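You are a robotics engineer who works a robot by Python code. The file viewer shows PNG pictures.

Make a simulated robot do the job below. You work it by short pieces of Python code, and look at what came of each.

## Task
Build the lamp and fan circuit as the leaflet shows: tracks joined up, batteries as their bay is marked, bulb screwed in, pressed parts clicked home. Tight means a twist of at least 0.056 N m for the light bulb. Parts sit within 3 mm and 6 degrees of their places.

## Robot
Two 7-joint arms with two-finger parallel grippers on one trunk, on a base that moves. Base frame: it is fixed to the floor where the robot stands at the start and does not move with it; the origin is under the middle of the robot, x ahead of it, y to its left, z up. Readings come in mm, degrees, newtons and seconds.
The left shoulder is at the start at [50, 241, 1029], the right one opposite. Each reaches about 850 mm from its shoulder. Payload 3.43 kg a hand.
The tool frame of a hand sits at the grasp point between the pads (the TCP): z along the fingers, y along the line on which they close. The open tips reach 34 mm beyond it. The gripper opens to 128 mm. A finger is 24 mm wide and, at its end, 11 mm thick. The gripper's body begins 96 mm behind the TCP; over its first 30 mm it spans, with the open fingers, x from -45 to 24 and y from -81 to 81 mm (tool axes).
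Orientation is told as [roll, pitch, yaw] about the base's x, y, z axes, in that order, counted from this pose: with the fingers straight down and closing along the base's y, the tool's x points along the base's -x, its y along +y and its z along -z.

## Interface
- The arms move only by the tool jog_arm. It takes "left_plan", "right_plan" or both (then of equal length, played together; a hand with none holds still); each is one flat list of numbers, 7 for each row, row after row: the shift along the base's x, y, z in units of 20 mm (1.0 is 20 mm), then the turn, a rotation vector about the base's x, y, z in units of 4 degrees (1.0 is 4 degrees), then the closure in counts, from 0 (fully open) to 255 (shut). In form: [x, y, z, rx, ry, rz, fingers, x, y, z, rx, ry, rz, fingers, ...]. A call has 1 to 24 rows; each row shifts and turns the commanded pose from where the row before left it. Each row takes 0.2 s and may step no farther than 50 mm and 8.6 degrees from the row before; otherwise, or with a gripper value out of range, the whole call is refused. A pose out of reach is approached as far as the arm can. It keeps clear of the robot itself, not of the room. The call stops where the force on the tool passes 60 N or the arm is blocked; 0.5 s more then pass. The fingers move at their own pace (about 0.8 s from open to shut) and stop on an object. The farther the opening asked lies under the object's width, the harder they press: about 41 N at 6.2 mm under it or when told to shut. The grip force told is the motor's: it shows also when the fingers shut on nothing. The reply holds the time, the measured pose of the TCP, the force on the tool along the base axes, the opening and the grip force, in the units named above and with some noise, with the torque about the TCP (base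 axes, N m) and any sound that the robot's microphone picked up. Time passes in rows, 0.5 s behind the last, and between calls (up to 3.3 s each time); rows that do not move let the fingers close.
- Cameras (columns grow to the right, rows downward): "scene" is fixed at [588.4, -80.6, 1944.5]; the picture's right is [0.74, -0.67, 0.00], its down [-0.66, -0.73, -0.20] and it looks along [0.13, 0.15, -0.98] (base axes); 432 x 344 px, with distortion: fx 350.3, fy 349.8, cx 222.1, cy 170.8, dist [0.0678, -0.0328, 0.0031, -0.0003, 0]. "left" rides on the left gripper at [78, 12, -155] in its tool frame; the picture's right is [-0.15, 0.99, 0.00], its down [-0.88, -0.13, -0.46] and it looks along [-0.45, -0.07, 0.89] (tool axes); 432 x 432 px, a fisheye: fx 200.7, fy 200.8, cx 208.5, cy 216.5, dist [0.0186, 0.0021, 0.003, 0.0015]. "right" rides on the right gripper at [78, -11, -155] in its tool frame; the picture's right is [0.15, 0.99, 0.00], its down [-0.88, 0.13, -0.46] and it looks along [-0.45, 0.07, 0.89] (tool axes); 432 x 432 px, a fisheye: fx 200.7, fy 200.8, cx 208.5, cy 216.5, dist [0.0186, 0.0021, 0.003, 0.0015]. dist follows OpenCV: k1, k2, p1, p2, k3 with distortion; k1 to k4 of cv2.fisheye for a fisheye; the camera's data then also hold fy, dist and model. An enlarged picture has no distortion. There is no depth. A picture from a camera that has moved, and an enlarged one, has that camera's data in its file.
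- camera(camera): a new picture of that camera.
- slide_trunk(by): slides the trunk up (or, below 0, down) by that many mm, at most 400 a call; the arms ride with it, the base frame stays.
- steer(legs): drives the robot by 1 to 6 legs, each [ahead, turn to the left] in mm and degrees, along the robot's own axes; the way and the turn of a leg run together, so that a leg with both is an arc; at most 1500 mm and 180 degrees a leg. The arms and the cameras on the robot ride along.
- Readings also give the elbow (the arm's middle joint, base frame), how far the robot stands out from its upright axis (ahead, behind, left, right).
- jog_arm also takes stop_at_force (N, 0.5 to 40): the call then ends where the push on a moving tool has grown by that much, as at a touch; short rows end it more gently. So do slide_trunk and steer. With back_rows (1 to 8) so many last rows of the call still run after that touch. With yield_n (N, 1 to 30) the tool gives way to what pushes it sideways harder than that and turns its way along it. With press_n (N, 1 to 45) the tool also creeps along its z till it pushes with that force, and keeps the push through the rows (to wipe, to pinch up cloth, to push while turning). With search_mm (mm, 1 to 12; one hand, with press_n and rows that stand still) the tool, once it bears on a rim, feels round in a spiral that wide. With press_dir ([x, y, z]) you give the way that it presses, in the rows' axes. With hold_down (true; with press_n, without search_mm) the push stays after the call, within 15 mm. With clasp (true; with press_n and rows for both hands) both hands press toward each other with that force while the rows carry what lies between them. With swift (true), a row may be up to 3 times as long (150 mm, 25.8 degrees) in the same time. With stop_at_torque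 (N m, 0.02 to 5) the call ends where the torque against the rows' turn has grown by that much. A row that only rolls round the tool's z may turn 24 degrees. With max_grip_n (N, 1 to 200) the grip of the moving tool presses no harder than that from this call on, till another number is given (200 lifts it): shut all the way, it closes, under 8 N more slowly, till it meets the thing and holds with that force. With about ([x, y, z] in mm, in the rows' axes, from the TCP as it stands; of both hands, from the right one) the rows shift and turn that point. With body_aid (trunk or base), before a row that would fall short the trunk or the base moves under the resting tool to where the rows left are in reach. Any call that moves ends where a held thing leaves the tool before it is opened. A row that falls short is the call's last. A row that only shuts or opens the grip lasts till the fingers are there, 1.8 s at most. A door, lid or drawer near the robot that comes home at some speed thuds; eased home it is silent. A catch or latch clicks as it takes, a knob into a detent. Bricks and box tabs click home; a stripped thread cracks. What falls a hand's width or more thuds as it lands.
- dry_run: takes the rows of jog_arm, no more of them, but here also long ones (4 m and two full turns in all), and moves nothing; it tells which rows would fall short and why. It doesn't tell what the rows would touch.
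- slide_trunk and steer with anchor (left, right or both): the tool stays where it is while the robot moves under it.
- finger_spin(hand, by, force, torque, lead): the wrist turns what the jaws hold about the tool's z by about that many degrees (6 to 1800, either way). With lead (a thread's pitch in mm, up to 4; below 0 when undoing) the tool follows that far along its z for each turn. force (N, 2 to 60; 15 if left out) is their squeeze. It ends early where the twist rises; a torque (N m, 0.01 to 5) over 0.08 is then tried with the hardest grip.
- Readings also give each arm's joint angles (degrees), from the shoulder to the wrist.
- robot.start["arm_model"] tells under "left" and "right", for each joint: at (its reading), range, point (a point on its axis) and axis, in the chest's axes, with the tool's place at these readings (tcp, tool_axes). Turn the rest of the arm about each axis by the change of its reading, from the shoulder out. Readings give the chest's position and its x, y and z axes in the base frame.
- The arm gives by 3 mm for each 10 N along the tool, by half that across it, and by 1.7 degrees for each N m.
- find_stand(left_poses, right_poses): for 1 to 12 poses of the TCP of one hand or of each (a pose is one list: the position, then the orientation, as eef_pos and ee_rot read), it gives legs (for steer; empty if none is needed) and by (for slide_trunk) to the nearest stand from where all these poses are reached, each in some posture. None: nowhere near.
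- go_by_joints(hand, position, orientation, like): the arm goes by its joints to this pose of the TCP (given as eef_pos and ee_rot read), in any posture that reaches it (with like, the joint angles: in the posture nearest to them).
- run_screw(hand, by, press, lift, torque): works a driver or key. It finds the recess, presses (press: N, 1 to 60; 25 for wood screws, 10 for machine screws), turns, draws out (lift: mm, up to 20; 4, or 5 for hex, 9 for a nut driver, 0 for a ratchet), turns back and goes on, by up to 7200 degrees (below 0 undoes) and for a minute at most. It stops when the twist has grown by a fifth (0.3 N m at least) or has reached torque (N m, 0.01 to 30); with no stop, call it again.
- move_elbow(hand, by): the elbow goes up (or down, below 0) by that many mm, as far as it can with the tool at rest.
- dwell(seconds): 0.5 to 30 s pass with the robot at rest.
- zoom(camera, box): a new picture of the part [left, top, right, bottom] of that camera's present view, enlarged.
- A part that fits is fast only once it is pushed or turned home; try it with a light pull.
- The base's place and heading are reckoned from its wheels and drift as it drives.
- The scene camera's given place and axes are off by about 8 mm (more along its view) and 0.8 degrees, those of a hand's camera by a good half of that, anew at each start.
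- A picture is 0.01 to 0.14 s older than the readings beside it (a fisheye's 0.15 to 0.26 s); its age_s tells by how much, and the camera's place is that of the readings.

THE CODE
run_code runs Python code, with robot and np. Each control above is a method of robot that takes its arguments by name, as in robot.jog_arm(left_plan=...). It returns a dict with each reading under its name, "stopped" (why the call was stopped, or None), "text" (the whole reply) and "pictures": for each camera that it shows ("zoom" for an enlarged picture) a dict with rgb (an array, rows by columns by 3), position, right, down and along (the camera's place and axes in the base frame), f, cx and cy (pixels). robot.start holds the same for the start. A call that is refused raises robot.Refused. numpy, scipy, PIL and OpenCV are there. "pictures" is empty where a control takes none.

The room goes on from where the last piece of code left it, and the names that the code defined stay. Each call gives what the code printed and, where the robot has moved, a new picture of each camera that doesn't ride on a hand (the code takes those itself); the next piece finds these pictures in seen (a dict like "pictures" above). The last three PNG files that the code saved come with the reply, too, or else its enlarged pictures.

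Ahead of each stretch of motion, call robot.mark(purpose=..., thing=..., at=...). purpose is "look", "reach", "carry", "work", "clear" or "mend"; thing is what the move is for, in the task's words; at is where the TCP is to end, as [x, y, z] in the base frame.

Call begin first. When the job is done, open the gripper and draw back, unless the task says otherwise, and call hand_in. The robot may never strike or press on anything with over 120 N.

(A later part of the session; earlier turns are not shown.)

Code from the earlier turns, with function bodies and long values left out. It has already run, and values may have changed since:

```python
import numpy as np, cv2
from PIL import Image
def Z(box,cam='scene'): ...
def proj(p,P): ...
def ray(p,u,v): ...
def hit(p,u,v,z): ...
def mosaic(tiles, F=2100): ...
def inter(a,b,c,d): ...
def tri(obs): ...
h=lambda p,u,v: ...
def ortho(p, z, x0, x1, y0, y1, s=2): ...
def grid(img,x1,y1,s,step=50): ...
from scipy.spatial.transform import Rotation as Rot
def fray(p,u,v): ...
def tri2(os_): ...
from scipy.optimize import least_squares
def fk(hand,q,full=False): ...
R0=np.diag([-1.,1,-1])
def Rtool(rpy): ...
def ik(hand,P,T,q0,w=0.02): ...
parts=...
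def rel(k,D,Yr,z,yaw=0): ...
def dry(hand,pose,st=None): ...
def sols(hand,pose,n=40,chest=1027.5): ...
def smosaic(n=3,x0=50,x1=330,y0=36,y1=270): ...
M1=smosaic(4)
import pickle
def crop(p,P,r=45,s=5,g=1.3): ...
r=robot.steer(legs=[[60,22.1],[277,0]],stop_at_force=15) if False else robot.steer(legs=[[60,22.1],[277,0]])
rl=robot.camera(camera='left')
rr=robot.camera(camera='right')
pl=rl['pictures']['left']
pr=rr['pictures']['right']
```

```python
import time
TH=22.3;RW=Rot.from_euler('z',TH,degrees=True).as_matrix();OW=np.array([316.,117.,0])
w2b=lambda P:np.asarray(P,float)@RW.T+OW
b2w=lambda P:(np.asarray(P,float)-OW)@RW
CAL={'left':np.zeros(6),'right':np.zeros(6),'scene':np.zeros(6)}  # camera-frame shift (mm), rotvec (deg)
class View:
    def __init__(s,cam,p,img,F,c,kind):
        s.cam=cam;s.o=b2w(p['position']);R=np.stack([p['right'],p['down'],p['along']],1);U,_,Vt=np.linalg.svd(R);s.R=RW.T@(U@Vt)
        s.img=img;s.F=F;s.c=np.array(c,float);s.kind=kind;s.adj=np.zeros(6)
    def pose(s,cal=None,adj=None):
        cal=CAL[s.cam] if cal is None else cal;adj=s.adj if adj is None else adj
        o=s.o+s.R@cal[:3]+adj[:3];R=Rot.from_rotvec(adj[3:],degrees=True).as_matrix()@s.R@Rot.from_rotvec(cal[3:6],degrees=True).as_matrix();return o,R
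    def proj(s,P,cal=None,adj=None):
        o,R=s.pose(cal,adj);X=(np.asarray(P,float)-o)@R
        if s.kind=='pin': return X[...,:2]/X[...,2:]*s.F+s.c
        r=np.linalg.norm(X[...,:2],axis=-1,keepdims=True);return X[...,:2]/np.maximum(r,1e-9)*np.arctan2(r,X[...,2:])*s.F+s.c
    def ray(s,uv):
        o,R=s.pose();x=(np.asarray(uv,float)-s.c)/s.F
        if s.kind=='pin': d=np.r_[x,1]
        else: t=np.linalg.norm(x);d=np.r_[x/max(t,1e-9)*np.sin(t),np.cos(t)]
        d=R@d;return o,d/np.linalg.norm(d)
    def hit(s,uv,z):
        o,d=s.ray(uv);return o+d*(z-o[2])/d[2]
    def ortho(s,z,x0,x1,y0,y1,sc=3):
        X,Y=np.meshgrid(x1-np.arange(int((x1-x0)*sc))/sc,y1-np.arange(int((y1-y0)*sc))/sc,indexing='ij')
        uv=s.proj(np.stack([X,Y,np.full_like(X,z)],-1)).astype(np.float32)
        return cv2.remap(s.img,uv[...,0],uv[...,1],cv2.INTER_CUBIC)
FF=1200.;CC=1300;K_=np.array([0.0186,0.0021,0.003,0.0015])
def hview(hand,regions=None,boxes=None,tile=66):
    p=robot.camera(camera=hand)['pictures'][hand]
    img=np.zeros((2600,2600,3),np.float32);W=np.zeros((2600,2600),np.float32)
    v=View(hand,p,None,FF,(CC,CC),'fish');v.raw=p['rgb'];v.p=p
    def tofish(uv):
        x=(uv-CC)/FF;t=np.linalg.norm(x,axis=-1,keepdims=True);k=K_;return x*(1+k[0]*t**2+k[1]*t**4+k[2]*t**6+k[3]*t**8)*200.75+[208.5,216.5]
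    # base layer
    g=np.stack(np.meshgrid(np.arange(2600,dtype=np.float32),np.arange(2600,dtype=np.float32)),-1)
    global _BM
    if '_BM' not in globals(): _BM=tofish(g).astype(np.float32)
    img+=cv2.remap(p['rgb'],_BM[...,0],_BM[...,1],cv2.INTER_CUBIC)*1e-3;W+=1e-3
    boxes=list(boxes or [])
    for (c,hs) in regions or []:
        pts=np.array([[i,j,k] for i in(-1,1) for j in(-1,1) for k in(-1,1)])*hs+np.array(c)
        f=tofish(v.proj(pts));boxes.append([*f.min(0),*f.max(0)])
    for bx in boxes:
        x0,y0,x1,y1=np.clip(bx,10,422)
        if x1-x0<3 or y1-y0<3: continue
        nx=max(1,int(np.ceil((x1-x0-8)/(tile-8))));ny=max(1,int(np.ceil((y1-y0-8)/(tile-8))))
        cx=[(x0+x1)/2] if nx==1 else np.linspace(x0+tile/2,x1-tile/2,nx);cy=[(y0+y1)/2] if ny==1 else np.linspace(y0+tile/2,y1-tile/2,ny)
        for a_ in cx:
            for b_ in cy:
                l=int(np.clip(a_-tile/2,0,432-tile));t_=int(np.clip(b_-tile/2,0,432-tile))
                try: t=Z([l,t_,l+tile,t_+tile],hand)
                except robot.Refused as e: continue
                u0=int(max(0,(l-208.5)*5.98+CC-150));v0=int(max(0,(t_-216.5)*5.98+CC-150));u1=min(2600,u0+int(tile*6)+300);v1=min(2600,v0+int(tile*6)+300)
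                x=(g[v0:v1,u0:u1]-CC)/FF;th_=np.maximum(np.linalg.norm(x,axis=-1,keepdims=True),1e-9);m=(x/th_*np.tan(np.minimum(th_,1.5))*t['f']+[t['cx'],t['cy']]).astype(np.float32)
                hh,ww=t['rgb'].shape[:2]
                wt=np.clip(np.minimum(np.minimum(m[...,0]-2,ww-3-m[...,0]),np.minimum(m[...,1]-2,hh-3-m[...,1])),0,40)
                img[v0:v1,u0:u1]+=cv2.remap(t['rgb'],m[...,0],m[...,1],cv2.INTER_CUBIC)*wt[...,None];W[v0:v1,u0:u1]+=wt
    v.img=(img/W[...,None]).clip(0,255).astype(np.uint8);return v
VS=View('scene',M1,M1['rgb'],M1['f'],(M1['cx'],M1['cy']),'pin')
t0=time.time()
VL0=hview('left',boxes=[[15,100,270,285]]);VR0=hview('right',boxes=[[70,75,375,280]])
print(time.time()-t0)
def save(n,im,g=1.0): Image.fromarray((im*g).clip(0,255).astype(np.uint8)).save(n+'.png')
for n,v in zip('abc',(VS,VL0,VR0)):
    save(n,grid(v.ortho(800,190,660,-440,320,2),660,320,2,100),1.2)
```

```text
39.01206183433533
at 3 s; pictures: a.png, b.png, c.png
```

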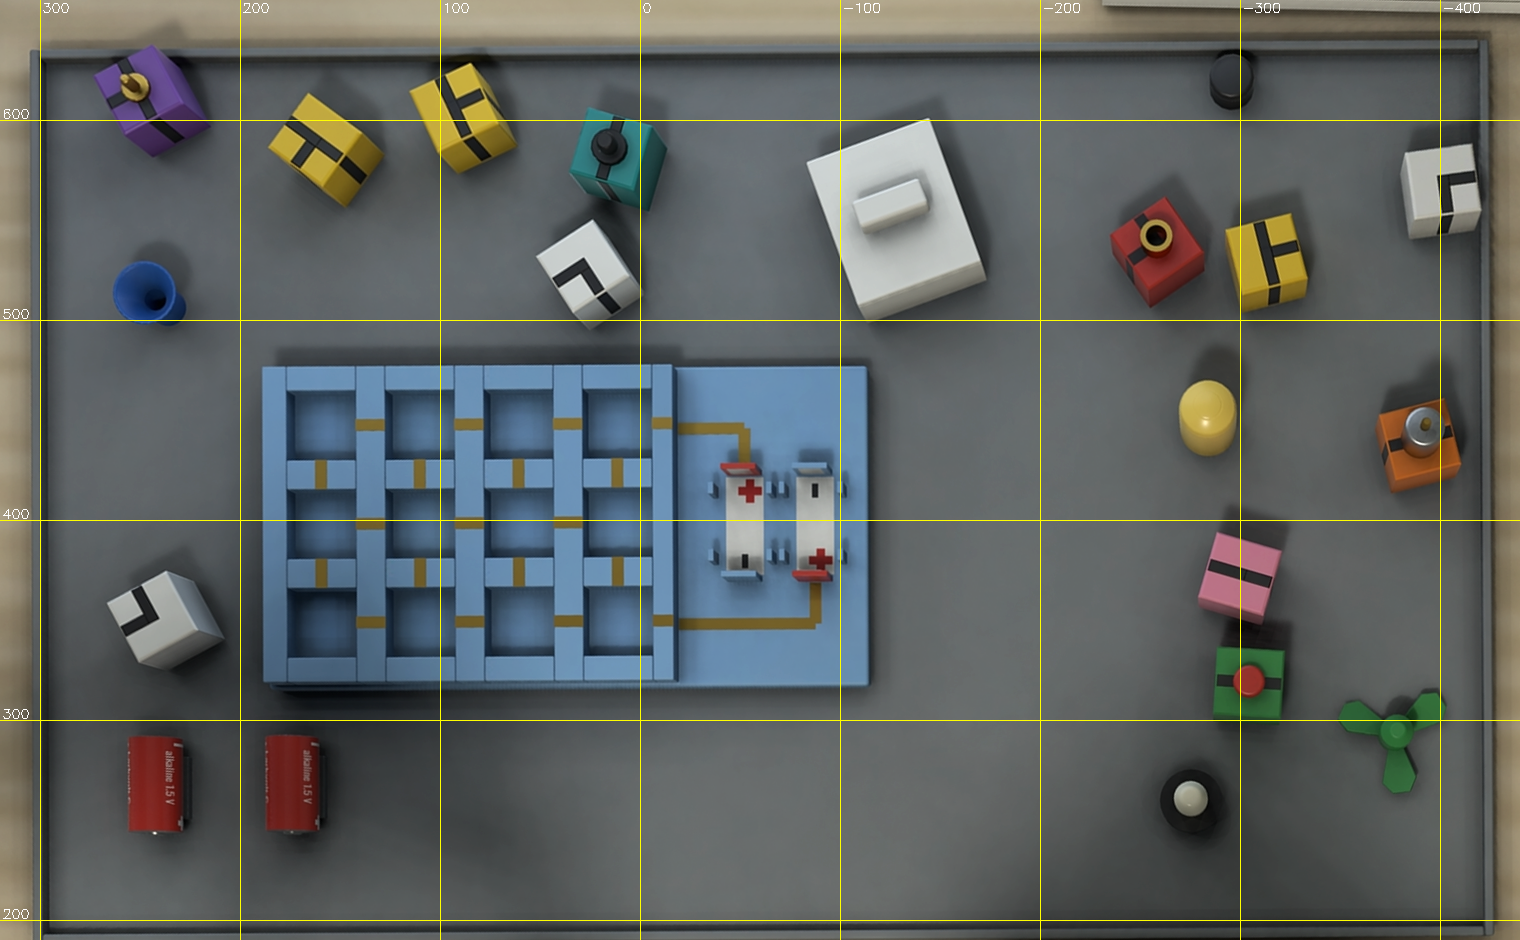

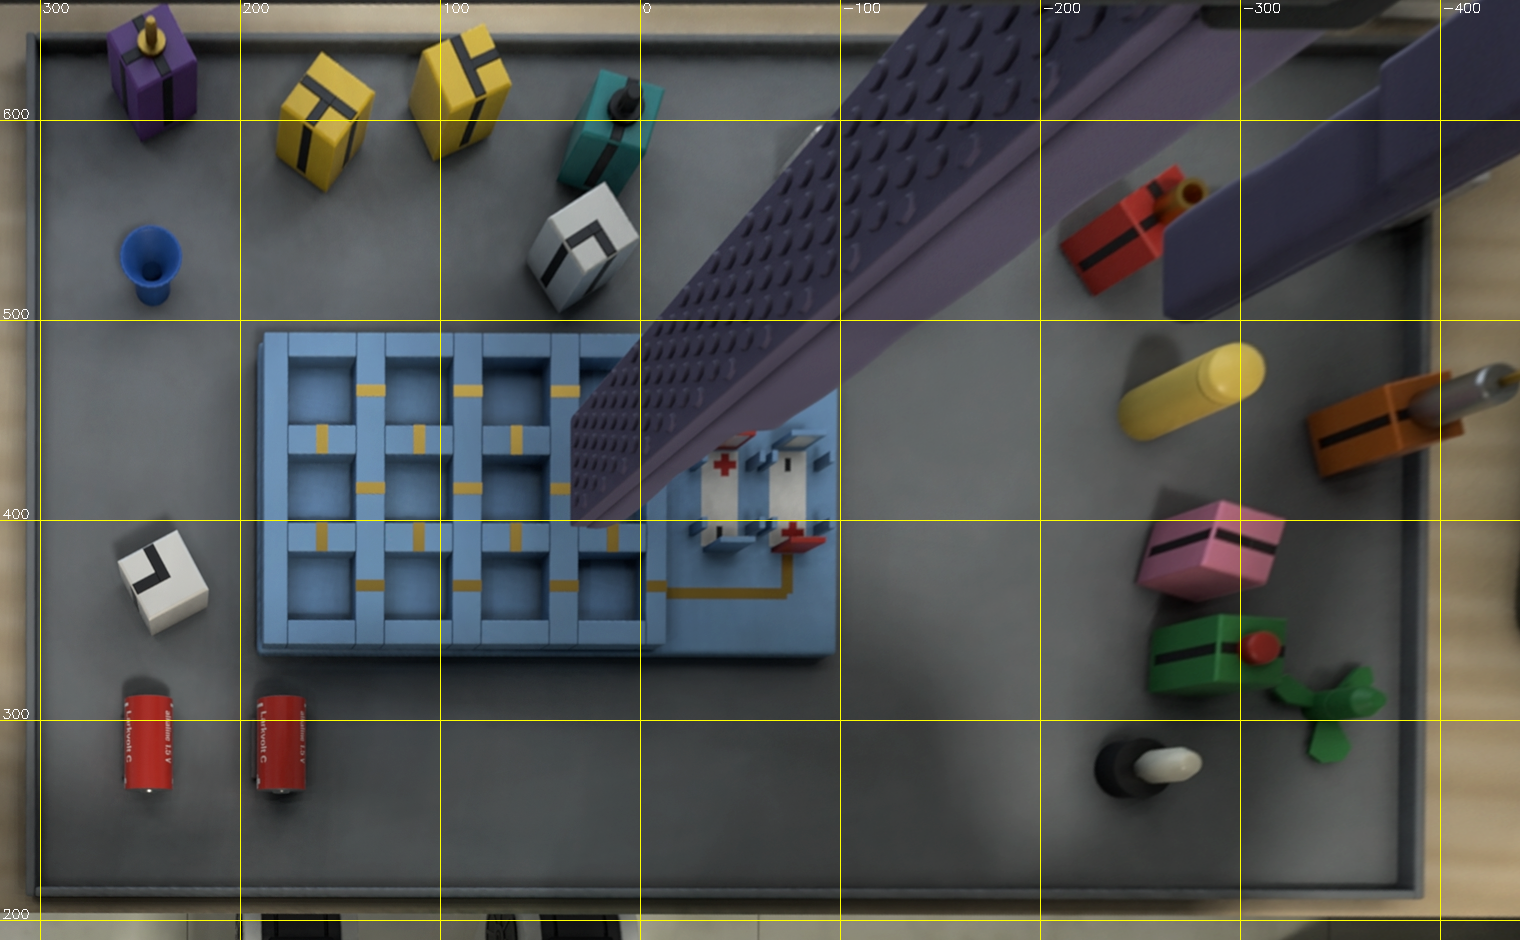

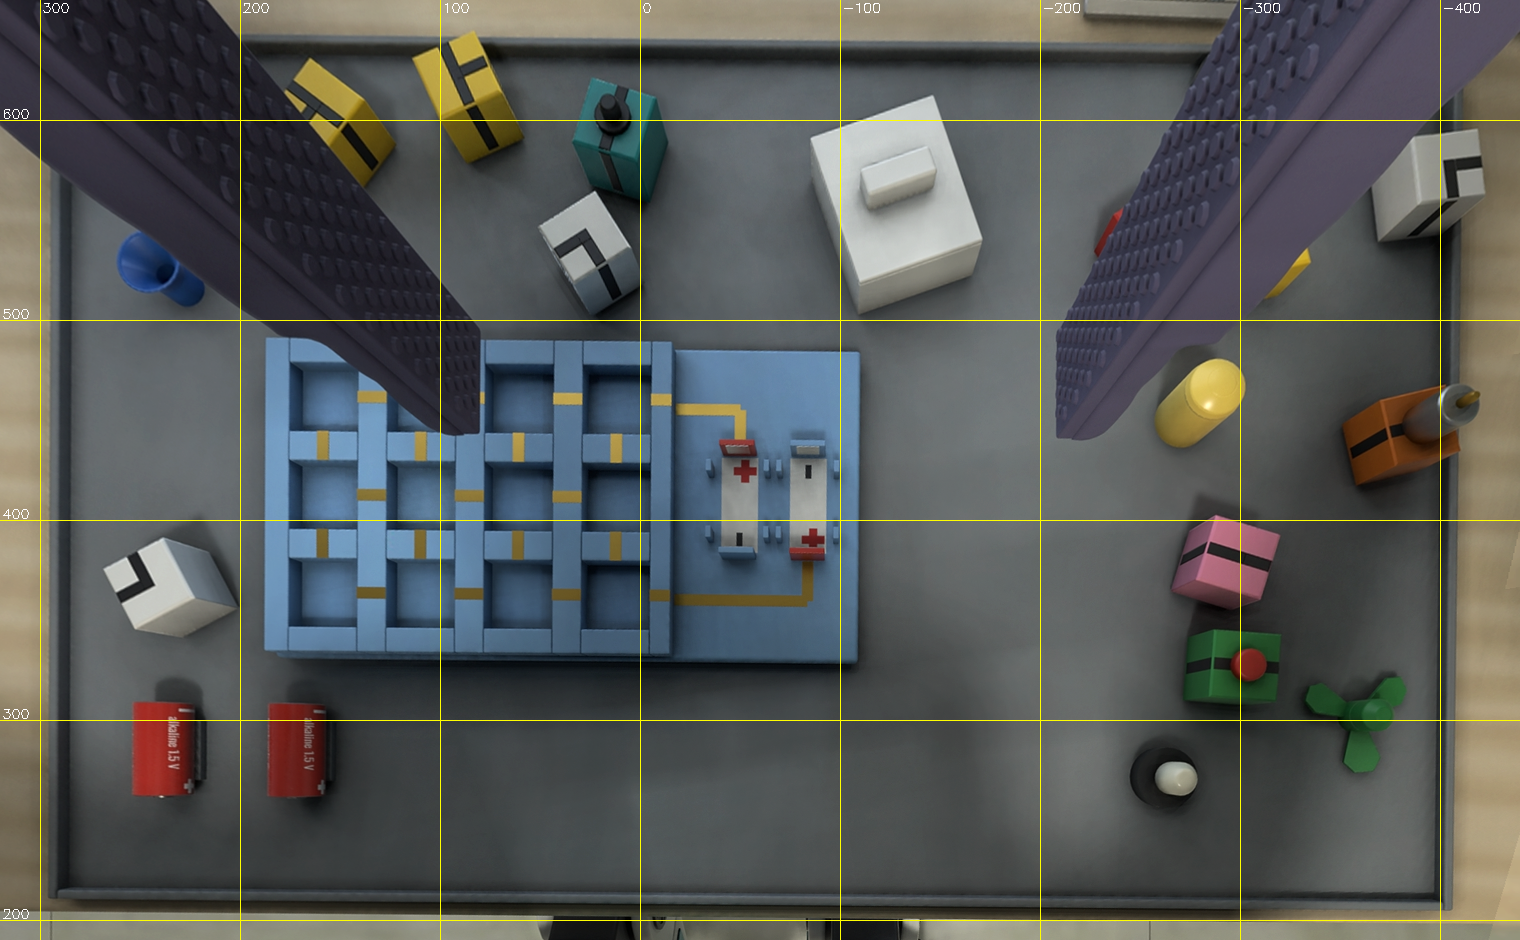

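```python
ims=[]
for v,c in ((VL0,[(141,215),(272,197)]),(VR0,[(143,197),(275,215)])):
    row=[]
    for (u,w) in c:
        U=int((u-208.5)*5.98+CC);V=int((w-216.5)*5.98+CC)
        print(U-125,V-100)
        im=v.img[V-100:V+150,U-125:U+125].astype(np.float32)
        row.append(cv2.resize((255*(im/255)**0.7).astype(np.uint8),None,fx=3,fy=3,interpolation=cv2.INTER_CUBIC))
    ims.append(np.hstack(row))
save('a',ims[0]);save('b',ims[1])
```

```text
771 1191
1554 1083
783 1083
1572 1191
at 3 s; pictures: a.png, b.png
```

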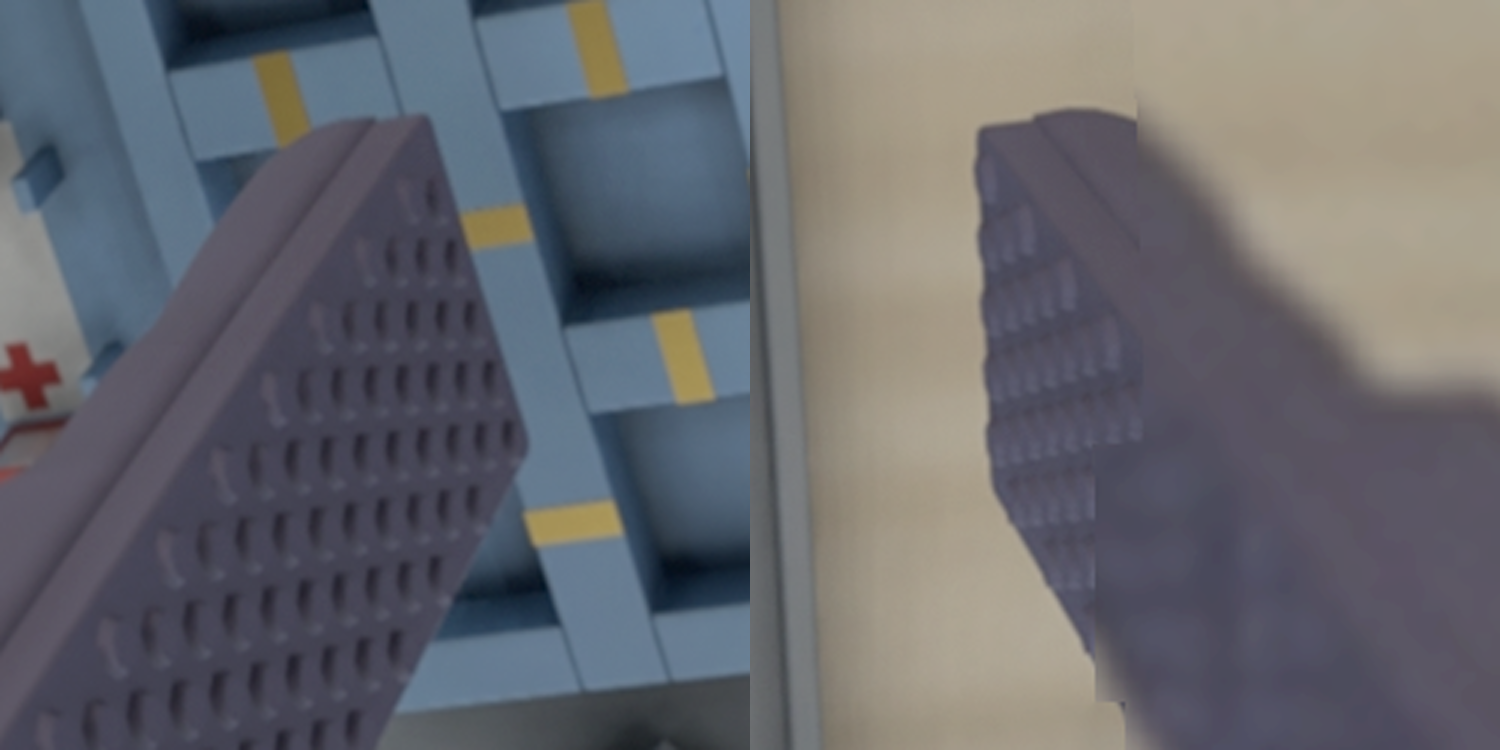

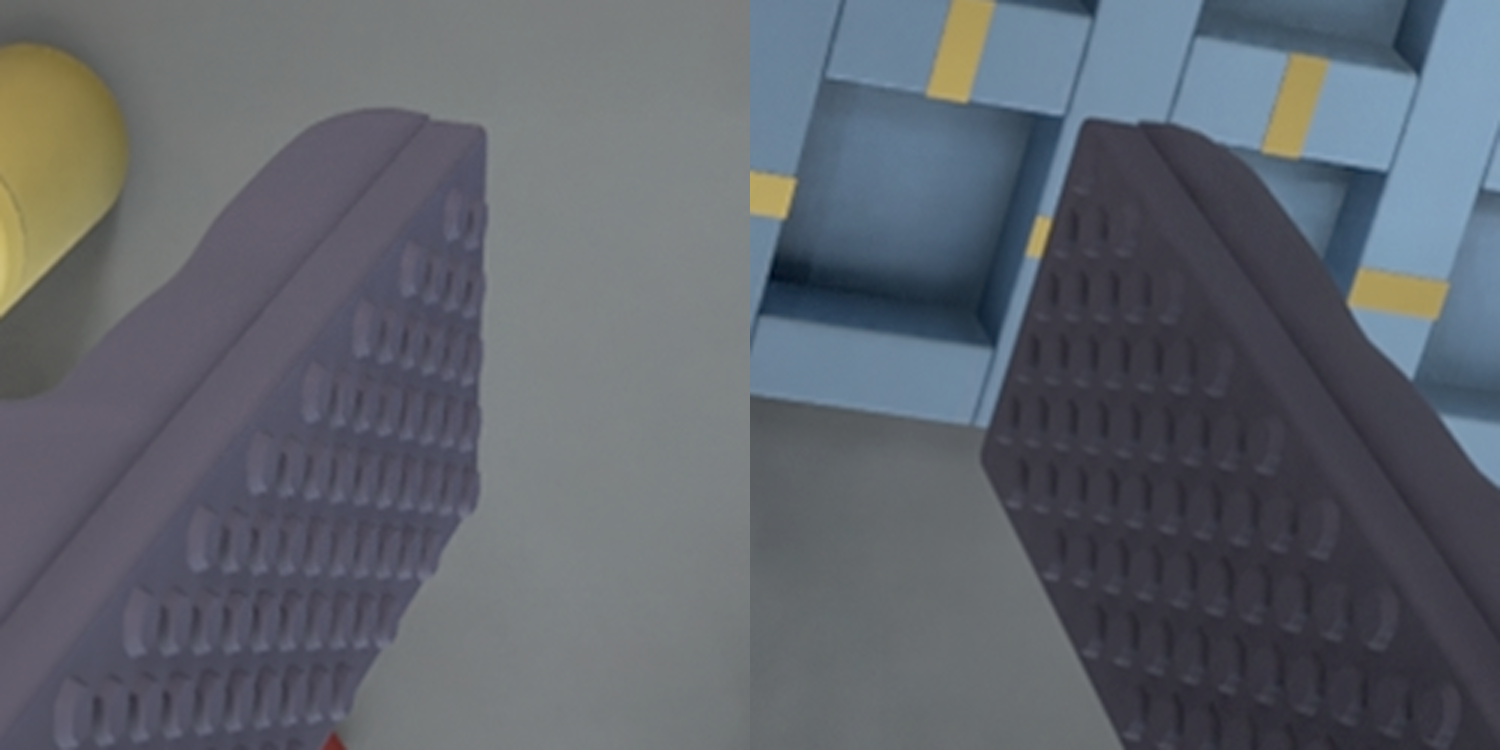

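```python
from scipy import ndimage as ndi
def rot2(a): a=np.radians(a);return np.array([[np.cos(a),-np.sin(a)],[np.sin(a),np.cos(a)]])
B=dict(x=415.,y=86.,yaw=0.,z=797.,p=49.)
# cell: row r (0=A near..2=C far), col c (0..3 from bay to left)
def bxy(l,Bd=None):
    Bd=Bd or B;return np.asarray(l,float)@rot2(Bd['yaw']).T+[Bd['x'],Bd['y']]
def cell(r,c,Bd=None):
    Bd=Bd or B;return bxy([(r-1)*Bd['p'],(c-1.5)*Bd['p']],Bd)
GM=[(r,c+.5) for r in range(3) for c in range(3)]+[(r+.5,c) for r in range(2) for c in range(4)]
def patch(v,P,half,sc=6,yaw=0):
    n=int(half*sc);g=np.arange(-n,n+1)/sc;X,Y=np.meshgrid(g,g,indexing='ij')
    xy=np.stack([X,Y],-1)@rot2(yaw).T+P[:2]
    uv=v.proj(np.concatenate([xy,np.full(X.shape+(1,),P[2])],-1)).astype(np.float32)
    return cv2.remap(v.img,uv[...,0],uv[...,1],cv2.INTER_LINEAR).astype(np.float32),xy
def goldmarks(v,off=(0,0),half=14,verbose=False):
    out={}
    for i,(r,c) in enumerate(GM):
        P=np.r_[cell(r,c)+off,B['z']];im,xy=patch(v,P,half)
        g=cv2.GaussianBlur((im[...,0]-im[...,2])/(im.sum(-1)+10),(0,0),1.0)
        gg=cv2.GaussianBlur((im[...,0]-im[...,2]),(0,0),1.0)
        lab,n=ndi.label(g>0.08)
        best=None
        for k in range(1,n+1):
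            m=lab==k;A=m.sum()/36
            if not 45<A<125: continue
            if m[0].any() or m[-1].any() or m[:,0].any() or m[:,-1].any(): continue
            # refine with half-level threshold
            inner=np.median(gg[ndi.binary_erosion(m,iterations=5)]) if ndi.binary_erosion(m,iterations=5).any() else None
            if inner is None: continue
            ring=ndi.binary_dilation(m,iterations=8)&~ndi.binary_dilation(m,iterations=5)
            outer=np.median(gg[ring]);m2=(gg>(inner+outer)/2)&ndi.binary_dilation(m,iterations=4)
            q=xy[m2];sd=q.std(0)*np.sqrt(12);L,Wd=(sd[1],sd[0]) if i<9 else (sd[0],sd[1])
            if verbose: print(i,round(L,1),round(Wd,1),end=' | ')
            if abs(L-GL)<1.0 and abs(Wd-GW)<0.8 and abs(m2.sum()/36/(L*Wd)-1)<0.06: best=q.mean(0)
        if best is not None: out[i]=v.proj(np.r_[best,B['z']])
    return out
GL,GW=14.6,5.8
VS.gold=goldmarks(VS,(-16,0),verbose=True);print()
VL0.gold=goldmarks(VL0,verbose=True);print()
VR0.gold=goldmarks(VR0,(-2,0),verbose=True);print()
print(len(VS.gold),len(VL0.gold),len(VR0.gold))
```

```text
0 14.4 5.4 | 1 14.6 5.5 | 2 14.4 5.5 | 3 14.4 5.4 | 4 14.5 5.5 | 5 14.5 5.5 | 6 14.4 5.5 | 7 14.5 5.5 | 8 14.5 5.4 | 9 14.6 5.5 | 10 14.6 5.4 | 11 14.5 5.5 | 12 14.4 5.5 | 13 14.6 5.5 | 14 14.5 5.5 | 15 14.6 5.5 | 16 14.4 5.5 | 
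0 14.3 5.5 | 1 14.3 5.4 | 2 14.3 5.6 | 3 10.0 5.6 | 4 14.5 5.6 | 5 14.5 5.6 | 6 14.4 5.6 | 7 14.5 5.7 | 8 14.6 5.6 | 9 13.7 5.5 | 10 14.5 5.5 | 11 14.7 5.5 | 12 14.7 5.5 | 14 14.6 5.6 | 15 14.7 5.6 | 16 14.7 5.6 | 
0 14.5 5.8 | 1 14.4 5.6 | 2 14.5 5.6 | 3 14.7 5.8 | 4 14.6 5.7 | 5 14.5 5.6 | 6 14.6 5.9 | 8 14.6 5.7 | 9 14.7 5.7 | 10 14.7 5.7 | 11 14.7 5.6 | 12 14.6 5.6 | 13 14.7 5.8 | 14 14.7 5.7 | 15 14.7 5.7 | 16 14.6 5.7 | 
17 15 16
at 3 s; pictures: none, as the robot has not moved
```

```python
def o2px(v,u,w): return v.proj([660-w/2,320-u/2,800])
VS.pts={k:(o2px(VS,*uv),2) for k,uv in dict(purple=(135,88),Y1=(315,137),Y2=(453,104),W2=(586,264),W1=(150,615),l1=(807,162),l2=(929,119),l3=(980,262),l4=(860,305),sock=(1156,236),W3=(1444,180),pink=(1241,575),btn=(1249,680),shade=(1208,406),fan=(1397,731),horn=(144,292)).items()}
VL0.pts={k:(o2px(VL0,*uv),2) for k,uv in dict(purple=(152,42),Y1=(328,99),Y2=(475,64),W2=(597,227),W1=(164,572),pink=(1247,541),btn=(1262,648),sock=(1192,192),shade=(1231,372),horn=(151,255)).items()}
VR0.pts={k:(o2px(VR0,*uv),2) for k,uv in dict(Y2=(459,70),W2=(585,237),W1=(147,582),l1=(810,138),l2=(933,96),l3=(982,238),l4=(858,282),W3=(1451,165),pink=(1239,556),btn=(1250,664),shade=(1217,386),fan=(1377,716)).items()}
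# nominal camera in tool
def nomcam(hand):
    s=1 if hand=='left' else -1
    p=np.array([78.2,s*11.6,-155.]);al=-p/np.linalg.norm(p);rt=np.array([-s*0.1467,0.9892,0]);rt-=al*(rt@al);rt/=np.linalg.norm(rt);return p,np.stack([rt,np.cross(al,rt),al],1)
def toolpose(v,adj=None):
    adj=v.adj if adj is None else adj
    p,Rc=nomcam(v.cam);Rt=Rot.from_rotvec(adj[3:],degrees=True).as_matrix()@v.R@Rc.T;return v.o+adj[:3]-Rt@p,Rt
def toolview(v):
    import copy;w=copy.copy(v);w.o,w.R=nomcam(v.cam);w.adj=np.zeros(6);return w
c3=lambda u,v,o:np.array([(u+.5)/3-.5+o[0],(v+.5)/3-.5+o[1]])
TIPS={'left':[((1,-1),c3(427,116,(771,1191))),((-1,-1),c3(529,450,(771,1191))),((1,1),c3(230,129,(1554,1083))),((-1,1),c3(243,487,(1554,1083)))],
      'right':[((1,-1),c3(486,127,(783,1083))),((-1,-1),c3(476,497,(783,1083))),((1,1),c3(334,121,(1572,1191))),((-1,1),c3(231,459,(1572,1191)))]}
for v in (VL0,VR0):
    tv=toolview(v);print([tv.hit(uv,34).round(1) for s,uv in TIPS[v.cam]])
    P,R=toolpose(v);print(w2b(P),Rot.from_matrix(RW@R@R0).as_euler('xyz',degrees=True))
VIEWS=[VS,VL0,VR0];PT={};TIP=np.array([11.5,64.1,34.])
def bundle(views,verbose=True,spos=0.6,srot=0.1):
    global TIP
    names=[k for k in sorted({k for v in views for k in v.pts}) if sum(k in v.pts for v in views)>=2]
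    for k in names:
        if k not in PT: PT[k]=tri2([v.ray(v.pts[k][0]) for v in views if k in v.pts])[0]
    hv=[v for v in views if v.cam!='scene']
    x0=np.r_[CAL['left'],CAL['right'],CAL['scene'],B['x'],B['y'],B['yaw'],B['z'],B['p'],TIP,np.concatenate([v.adj for v in hv]),np.concatenate([PT[k] for k in names])]
    TV={v.cam:toolview(v) for v in hv}
    def f(x,rep=False):
        cal={'left':x[:6],'right':x[6:12],'scene':x[12:18]};Bd=dict(zip(['x','y','yaw','z','p'],x[18:23]));tip=x[23:26]
        adj=x[26:26+6*len(hv)].reshape(-1,6);pt=dict(zip(names,x[26+6*len(hv):].reshape(-1,3)))
        G=np.array([np.r_[cell(r,c,Bd),Bd['z']] for r,c in GM]);res=[];j=0
        for v in views:
            a=np.zeros(6)
            if v.cam!='scene': a=adj[j];j+=1;res.append(a/([spos]*3+[srot]*3)*getattr(v,'wpose',1))
            e1=e2=np.zeros((1,2))
            if v.gold: ids=list(v.gold);e1=v.proj(G[ids],cal[v.cam],a)-np.array([v.gold[i] for i in ids]);res.append(e1.ravel()/0.4)
            ks=[k for k in v.pts if k in pt]
            if ks: e2=v.proj(np.array([pt[k] for k in ks]),cal[v.cam],a)-np.array([v.pts[k][0] for k in ks]);res.append((e2/np.array([v.pts[k][1] for k in ks])[:,None]).ravel())
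            if rep: print(v.cam,len(v.gold),'gold rms %.2f pts rms %.2f'%(np.sqrt((e1**2).mean()),np.sqrt((e2**2).mean())),a.round(2))
        for hd in TV:
            e=np.array([TV[hd].proj([s[0]*tip[0],s[1]*tip[1],tip[2]],cal[hd],np.zeros(6))-uv for s,uv in TIPS[hd]]);res.append((e/np.array([1,2.5,1,2.5])[:,None]).ravel())
            if rep: print(hd,'tips',e.round(1).tolist())
        res+= [x[:12]/np.tile([3,3,3,.35,.35,.35],2),x[12:18]/[20,20,20,1.5,1.5,1.5],(tip-[11.5,64.3,34])/[1,.4,.6]]
        return np.concatenate(res)
    s=least_squares(f,x0,loss='soft_l1',f_scale=2,x_scale=1.0);x=s.x
    CAL['left'],CAL['right'],CAL['scene']=x[:6],x[6:12],x[12:18];B.update(zip(['x','y','yaw','z','p'],x[18:23]));TIP=x[23:26]
    for v,a in zip(hv,x[26:26+6*len(hv)].reshape(-1,6)): v.adj=a
    PT.update(zip(names,x[26+6*len(hv):].reshape(-1,3)))
    if verbose:
        f(x,True);sd=np.sqrt(np.diag(np.linalg.inv(s.jac.T@s.jac)))
        for k in CAL: print(k,CAL[k].round(2))
        print({k:round(float(v),2) for k,v in B.items()},'tip',TIP.round(2));print('sd',sd[:12].round(2),sd[18:23].round(2))
np.set_printoptions(suppress=True,linewidth=200)
bundle(VIEWS);print({k:v.round(1).tolist() for k,v in PT.items()})
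```

```text
[array([  6.9, -68.6,  34. ]), array([-15.9, -68.5,  34. ]), array([ 7.5, 57.8, 34. ]), array([-15. ,  57.8,  34. ])]
[ 519.27578616  430.98519765 1092.52912935] [ 3.85283686e-03 -9.50259432e-02  2.20300083e+01]
[array([  7.1, -62.2,  34. ]), array([-16.3, -62.2,  34. ]), array([ 6.5, 67.9, 34. ]), array([-16.7,  67.9,  34. ])]
[ 682.93509125  176.94928181 1064.21469582] [ 2.06144062e-02 -7.70110561e-03  2.20338020e+01]
scene 17 gold rms 0.07 pts rms 0.79 [0. 0. 0. 0. 0. 0.]
left 15 gold rms 0.22 pts rms 0.61 [-0.79 -0.08 -0.4  -0.02  0.11 -0.03]
right 16 gold rms 0.15 pts rms 0.58 [ 0.79  0.08  0.4   0.05 -0.07 -0.08]
left tips [[-0.1, 0.2], [-0.3, -0.6], [0.2, 0.1], [1.0, 0.7]]
right tips [[0.1, 0.5], [-0.3, -0.2], [0.0, -1.0], [-0.1, -0.2]]
left [ 5.36 -2.65 -4.92  0.42 -0.18  0.21]
right [-1.94 -3.87  0.73  0.25 -0.01 -0.12]
scene [-2.14 -0.43 -0.36  0.22  0.35  0.81]
{'x': 411.9, 'y': 87.02, 'yaw': -0.49, 'z': 787.99, 'p': 49.97} tip [11.44 64.1  34.01]
sd [0.65 0.73 1.31 0.18 0.16 0.09 0.57 0.67 1.27 0.17 0.14 0.09] [1.14 0.69 0.11 2.16 0.19]
{'W1': [365.7, 243.1, 799.0], 'W2': [538.5, 24.4, 797.1], 'W3': [574.6, -408.0, 797.4], 'Y1': [605.3, 159.2, 795.0], 'Y2': [618.5, 86.8, 800.5], 'btn': [324.5, -305.9, 801.8], 'fan': [299.7, -381.1, 783.0], 'horn': [530.6, 249.0, 789.7], 'l1': [589.8, -87.5, 794.2], 'l2': [610.3, -149.3, 795.0], 'l3': [537.6, -173.8, 797.2], 'l4': [518.7, -112.1, 791.5], 'pink': [378.7, -302.5, 797.8], 'purple': [629.9, 247.6, 799.5], 'shade': [461.1, -287.9, 803.8], 'sock': [545.9, -262.8, 808.2]}
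at 3 s; pictures: none, as the robot has not moved
```

```python
def samp(v,P):
    uv=v.proj(P).astype(np.float32);sh=uv.shape[:-1];uv=uv.reshape(sh[0],-1,2)
    return cv2.remap(v.img,uv[...,0],uv[...,1],cv2.INTER_CUBIC).astype(np.float32).reshape(*sh,3)
def edges(v,P,N,r,pol=None,sig=0.25,step=0.08):
    # P,N: (n,3); returns offset along N of the strongest edge, strength
    t=np.arange(-r-1,r+1+1e-6,step);T=np.cross(N,[0,0,1.]);T/=np.maximum(np.linalg.norm(T,axis=1,keepdims=True),1e-9)
    im=sum(samp(v,P[:,None]+N[:,None]*t[None,:,None]+k*T[:,None]) for k in (-.4,0,.4))/3
    g=ndi.gaussian_filter1d(np.sqrt(im.clip(0)+4)*16,sig/step,axis=1,order=1)/step
    m=np.linalg.norm(g,axis=-1)
    if pol is not None:
        s=g.sum(-1)*np.asarray(pol)[:,None];m=np.where((np.asarray(pol)[:,None]!=0)&(s<0),0,m)
    m[:,np.abs(t)>r]=0;i=m.argmax(1).clip(1,len(t)-2);n=np.arange(len(P))
    a,b,c=m[n,i-1],m[n,i],m[n,i+1];d=np.where((a>0)&(c>0),.5*(a-c)/np.minimum(a-2*b+c,-1e-6),0)
    return t[i]+d.clip(-1,1)*step,b
# arms: directions in the cube's own frame (deg); inner radius where a stud hides the stripe
KIND={'T':([0,180,90],4),'L':([0,90],4),'I':([0,180],0)}
CUBE={'purple':('T',9),'Y1':('T',4),'Y2':('T',4),'Y3':('T',4),'teal':('I',11),'W1':('L',4),'W2':('L',4),'W3':('L',4),'red':('L',11),'pink':('I',0),'green':('I',10),'orange':('I',11)}
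CA=17.;SW=3.1
def cubemodel(name):
    kind,r0=CUBE[name];arms=KIND[kind][0];P=[];N=[];pol=[];typ=[]
    for a in (0,90,180,270):
        R=rot2(a)
        for s in np.arange(-14,14.1,1.0):
            if a in arms and abs(s)<4.5: continue
            P.append(R@[CA,s]);N.append(R@[1,0]);pol.append(0);typ.append(0)
        if a in arms:
            for s in np.arange(max(r0,.5),15.1,.7):
                for sg in(-1,1): P.append(R@[s,sg*SW]);N.append(R@[0,sg]);pol.append(1);typ.append(1)
    return np.array(P),np.array(N),np.array(pol),np.array(typ)
def fit2d(v,model,x,y,yaw,z,rs=(3,2,1.2,.8,.6),fixyaw=False):
    P,N,pol,typ=model;nt=typ.max()+1;dw=np.zeros(nt)
    for r in rs:
        R=rot2(yaw);Nw=N@R.T;Pl=(P+N*dw[typ][:,None])@R.T;Pw=Pl+[x,y]
        d,s=edges(v,np.c_[Pw,np.full(len(P),z)],np.c_[Nw,np.zeros(len(P))],r,pol)
        A=np.c_[Nw,(Pl[:,0]*Nw[:,1]-Pl[:,1]*Nw[:,0])*np.pi/180*(0 if fixyaw else 1),np.eye(nt)[typ]]
        w0=np.minimum(s/np.median(s),1);w=w0.copy()
        for it in range(8):
            A2=np.r_[A*w[:,None],np.eye(3+nt)*np.r_[.02,.02,.02,[1.0]*nt]];sol=np.linalg.lstsq(A2,np.r_[d*w,np.zeros(3),-dw*1.0],rcond=None)[0]
            e=d-A@sol;w=w0/np.sqrt(1+(e/(r/5))**2)**1.5
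        x+=sol[0];y+=sol[1];yaw+=sol[2];dw+=sol[3:]
    return dict(x=x,y=y,yaw=yaw,z=z,dw=dw.round(2),inl=round(float((np.abs(e)<.25).mean()),2),pts=Pw+Nw*d[:,None],mod=Pw)
def overlay(v,f,half=30,sc=6,g=1.3):
    c=np.array([f['x'],f['y']]);im=(v.ortho(f['z'],c[0]-half,c[0]+half,c[1]-half,c[1]+half,sc)*g).clip(0,255).astype(np.uint8)
    for p in f['mod']: cv2.circle(im,(int(round((c[1]+half-p[1])*sc*8)),int(round((c[0]+half-p[0])*sc*8))),6,(0,255,255),-1,cv2.LINE_AA,3)
    return im
# initial guesses from the scene top view: centre px, and px of the end of the arm '0'
G0={'purple':((135,90),(150,120)),'Y1':((315,138),(290,118)),'Y2':((453,104),(440,76)),'Y3':((1268,250),(1263,219)),'teal':((611,147),(618,116)),'W1':((150,615),(136,588)),'W2':((586,264),(556,280)),'W3':((1444,180),(1475,177)),'red':((1157,240),(1129,260)),'pink':((1241,575),(1209,568)),'green':((1249,682),(1216,680)),'orange':((1418,438),(1385,445))}
calS=CAL['scene'].copy();CAL['scene']=np.zeros(6);px={k:[o2px(VS,*q) for q in g] for k,g in G0.items()};CAL['scene']=calS
ZC=798.;CU={}
for k in G0:
    c,e=[VS.hit(q,ZC) for q in px[k]];yaw=np.degrees(np.arctan2(*(e-c)[1::-1]))
    if k=='purple': yaw+=180
    if k=='Y2' or k=='Y3': yaw+=180
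    if k=='W3': yaw-=90
    if k=='red': yaw-=90
    CU[k]=fit2d(VS,cubemodel(k),c[0],c[1],yaw,ZC);f=CU[k];print(k,*np.round([f['x'],f['y'],f['yaw']],1),f['dw'],f['inl'])
ims=[overlay(VS,CU[k]) for k in CU];save('a',np.vstack([np.hstack(ims[i:i+4]) for i in (0,4,8)]))
```

```text
purple 629.8 247.3 27.2 [-0.16 -0.08] 0.63
Y1 603.7 158.9 52.7 [-0.02 -0.17] 0.74
Y2 619.0 89.0 204.1 [-0.33 -0.18] 0.78
Y3 539.3 -318.0 193.3 [-0.22 -0.17] 0.72
teal 596.9 10.6 -17.0 [-0.12 -0.08] 0.72
W1 365.4 243.6 27.7 [-0.36 -0.22] 0.64
W2 538.2 25.3 121.6 [-0.12 -0.22] 0.78
W3 574.5 -407.3 -173.0 [-0.22 -0.2 ] 0.7
red 544.8 -262.3 33.9 [0.09 0.13] 0.7
pink 378.7 -302.1 72.8 [-0.12 -0.15] 0.91
green 324.2 -305.9 85.6 [-0.03 -0.13] 0.94
orange 445.0 -393.6 103.3 [ 0.03 -0.15] 0.98
Traceback (most recent call last):
  File "code21", line 58, in <module>
    ims=[overlay(VS,CU[k]) for k in CU];save('a',np.vstack([np.hstack(ims[i:i+4]) for i in (0,4,8)]))
                                                 ~~~~~~~~~^^^^^^^^^^^^^^^^^^^^^^^^^^^^^^^^^^^^^^^^^^
ValueError: all the input array dimensions except for the concatenation axis must match exactly, but along dimension 1, the array at index 0 has size 1440 and the array at index 1 has size 1439
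at 3 s; pictures: none, as the robot has not moved
```

```python
def _ortho(s,z,x0,x1,y0,y1,sc=3):
    X,Y=np.meshgrid(x1-np.arange(int(round((x1-x0)*sc)))/sc,y1-np.arange(int(round((y1-y0)*sc)))/sc,indexing='ij')
    uv=s.proj(np.stack([X,Y,np.full_like(X,z)],-1)).astype(np.float32)
    return cv2.remap(s.img,uv[...,0],uv[...,1],cv2.INTER_CUBIC)
View.ortho=_ortho
ims=[overlay(VS,CU[k]) for k in CU];save('a',np.vstack([np.hstack(ims[i:i+4]) for i in (0,4,8)]))
ims=[]
for v,ks in ((VL0,['purple','Y1','Y2','teal','W1','W2','pink','green']),(VR0,['Y2','teal','W1','W2','W3','pink','green','orange'])):
    for k in ks:
        c=CU[k];f=fit2d(v,cubemodel(k),c['x'],c['y'],c['yaw'],ZC,rs=(2,1.2,.8,.6));ims.append(overlay(v,f))
        v.pts[k+'c']=(v.proj([f['x'],f['y'],ZC]),0.6 if f['inl']>.6 else 2);VS.pts[k+'c']=(VS.proj([c['x'],c['y'],ZC]),0.5)
        print(k,np.round([f['x']-c['x'],f['y']-c['y'],f['yaw']-c['yaw']],2),f['dw'],f['inl'])
save('b',np.vstack([np.hstack(ims[i:i+4]) for i in (0,4,8,12)]))
```

```text
purple [-0.08  0.73  0.6 ] [-0.6  -0.06] 0.53
Y1 [-0.47  0.51  0.15] [-0.34 -0.23] 0.64
Y2 [-0.44  0.44  0.13] [-0.43 -0.25] 0.66
teal [0.93 0.33 0.  ] [-0.15 -0.02] 0.66
W1 [-0.11  0.16 -0.15] [-0.16 -0.3 ] 0.8
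W2 [-0.12  0.7   1.33] [-0.16 -0.3 ] 0.64
pink [0.54 1.19 0.19] [ 0.18 -0.6 ] 0.66
green [0.47 1.54 0.32] [ 0.04 -0.17] 0.66
Y2 [0.01 0.06 0.06] [-0.05 -0.15] 0.76
teal [ 0.35 -0.06 -0.13] [-0.84 -0.06] 0.63
W1 [-0.14 -0.14  0.2 ] [-0.58 -0.26] 0.64
W2 [-0.06 -0.06 -0.24] [-0.25 -0.17] 0.66
W3 [-0.59  0.64 -0.02] [-0.42 -0.23] 0.57
pink [-0.1   0.26  0.05] [-0.36 -0.18] 0.73
green [ 0.19  0.94 -0.02] [-0.11 -0.17] 0.89
orange [-0.57  1.32 -0.11] [-0.07 -0.17] 0.79
at 3 s; pictures: a.png, b.png
```

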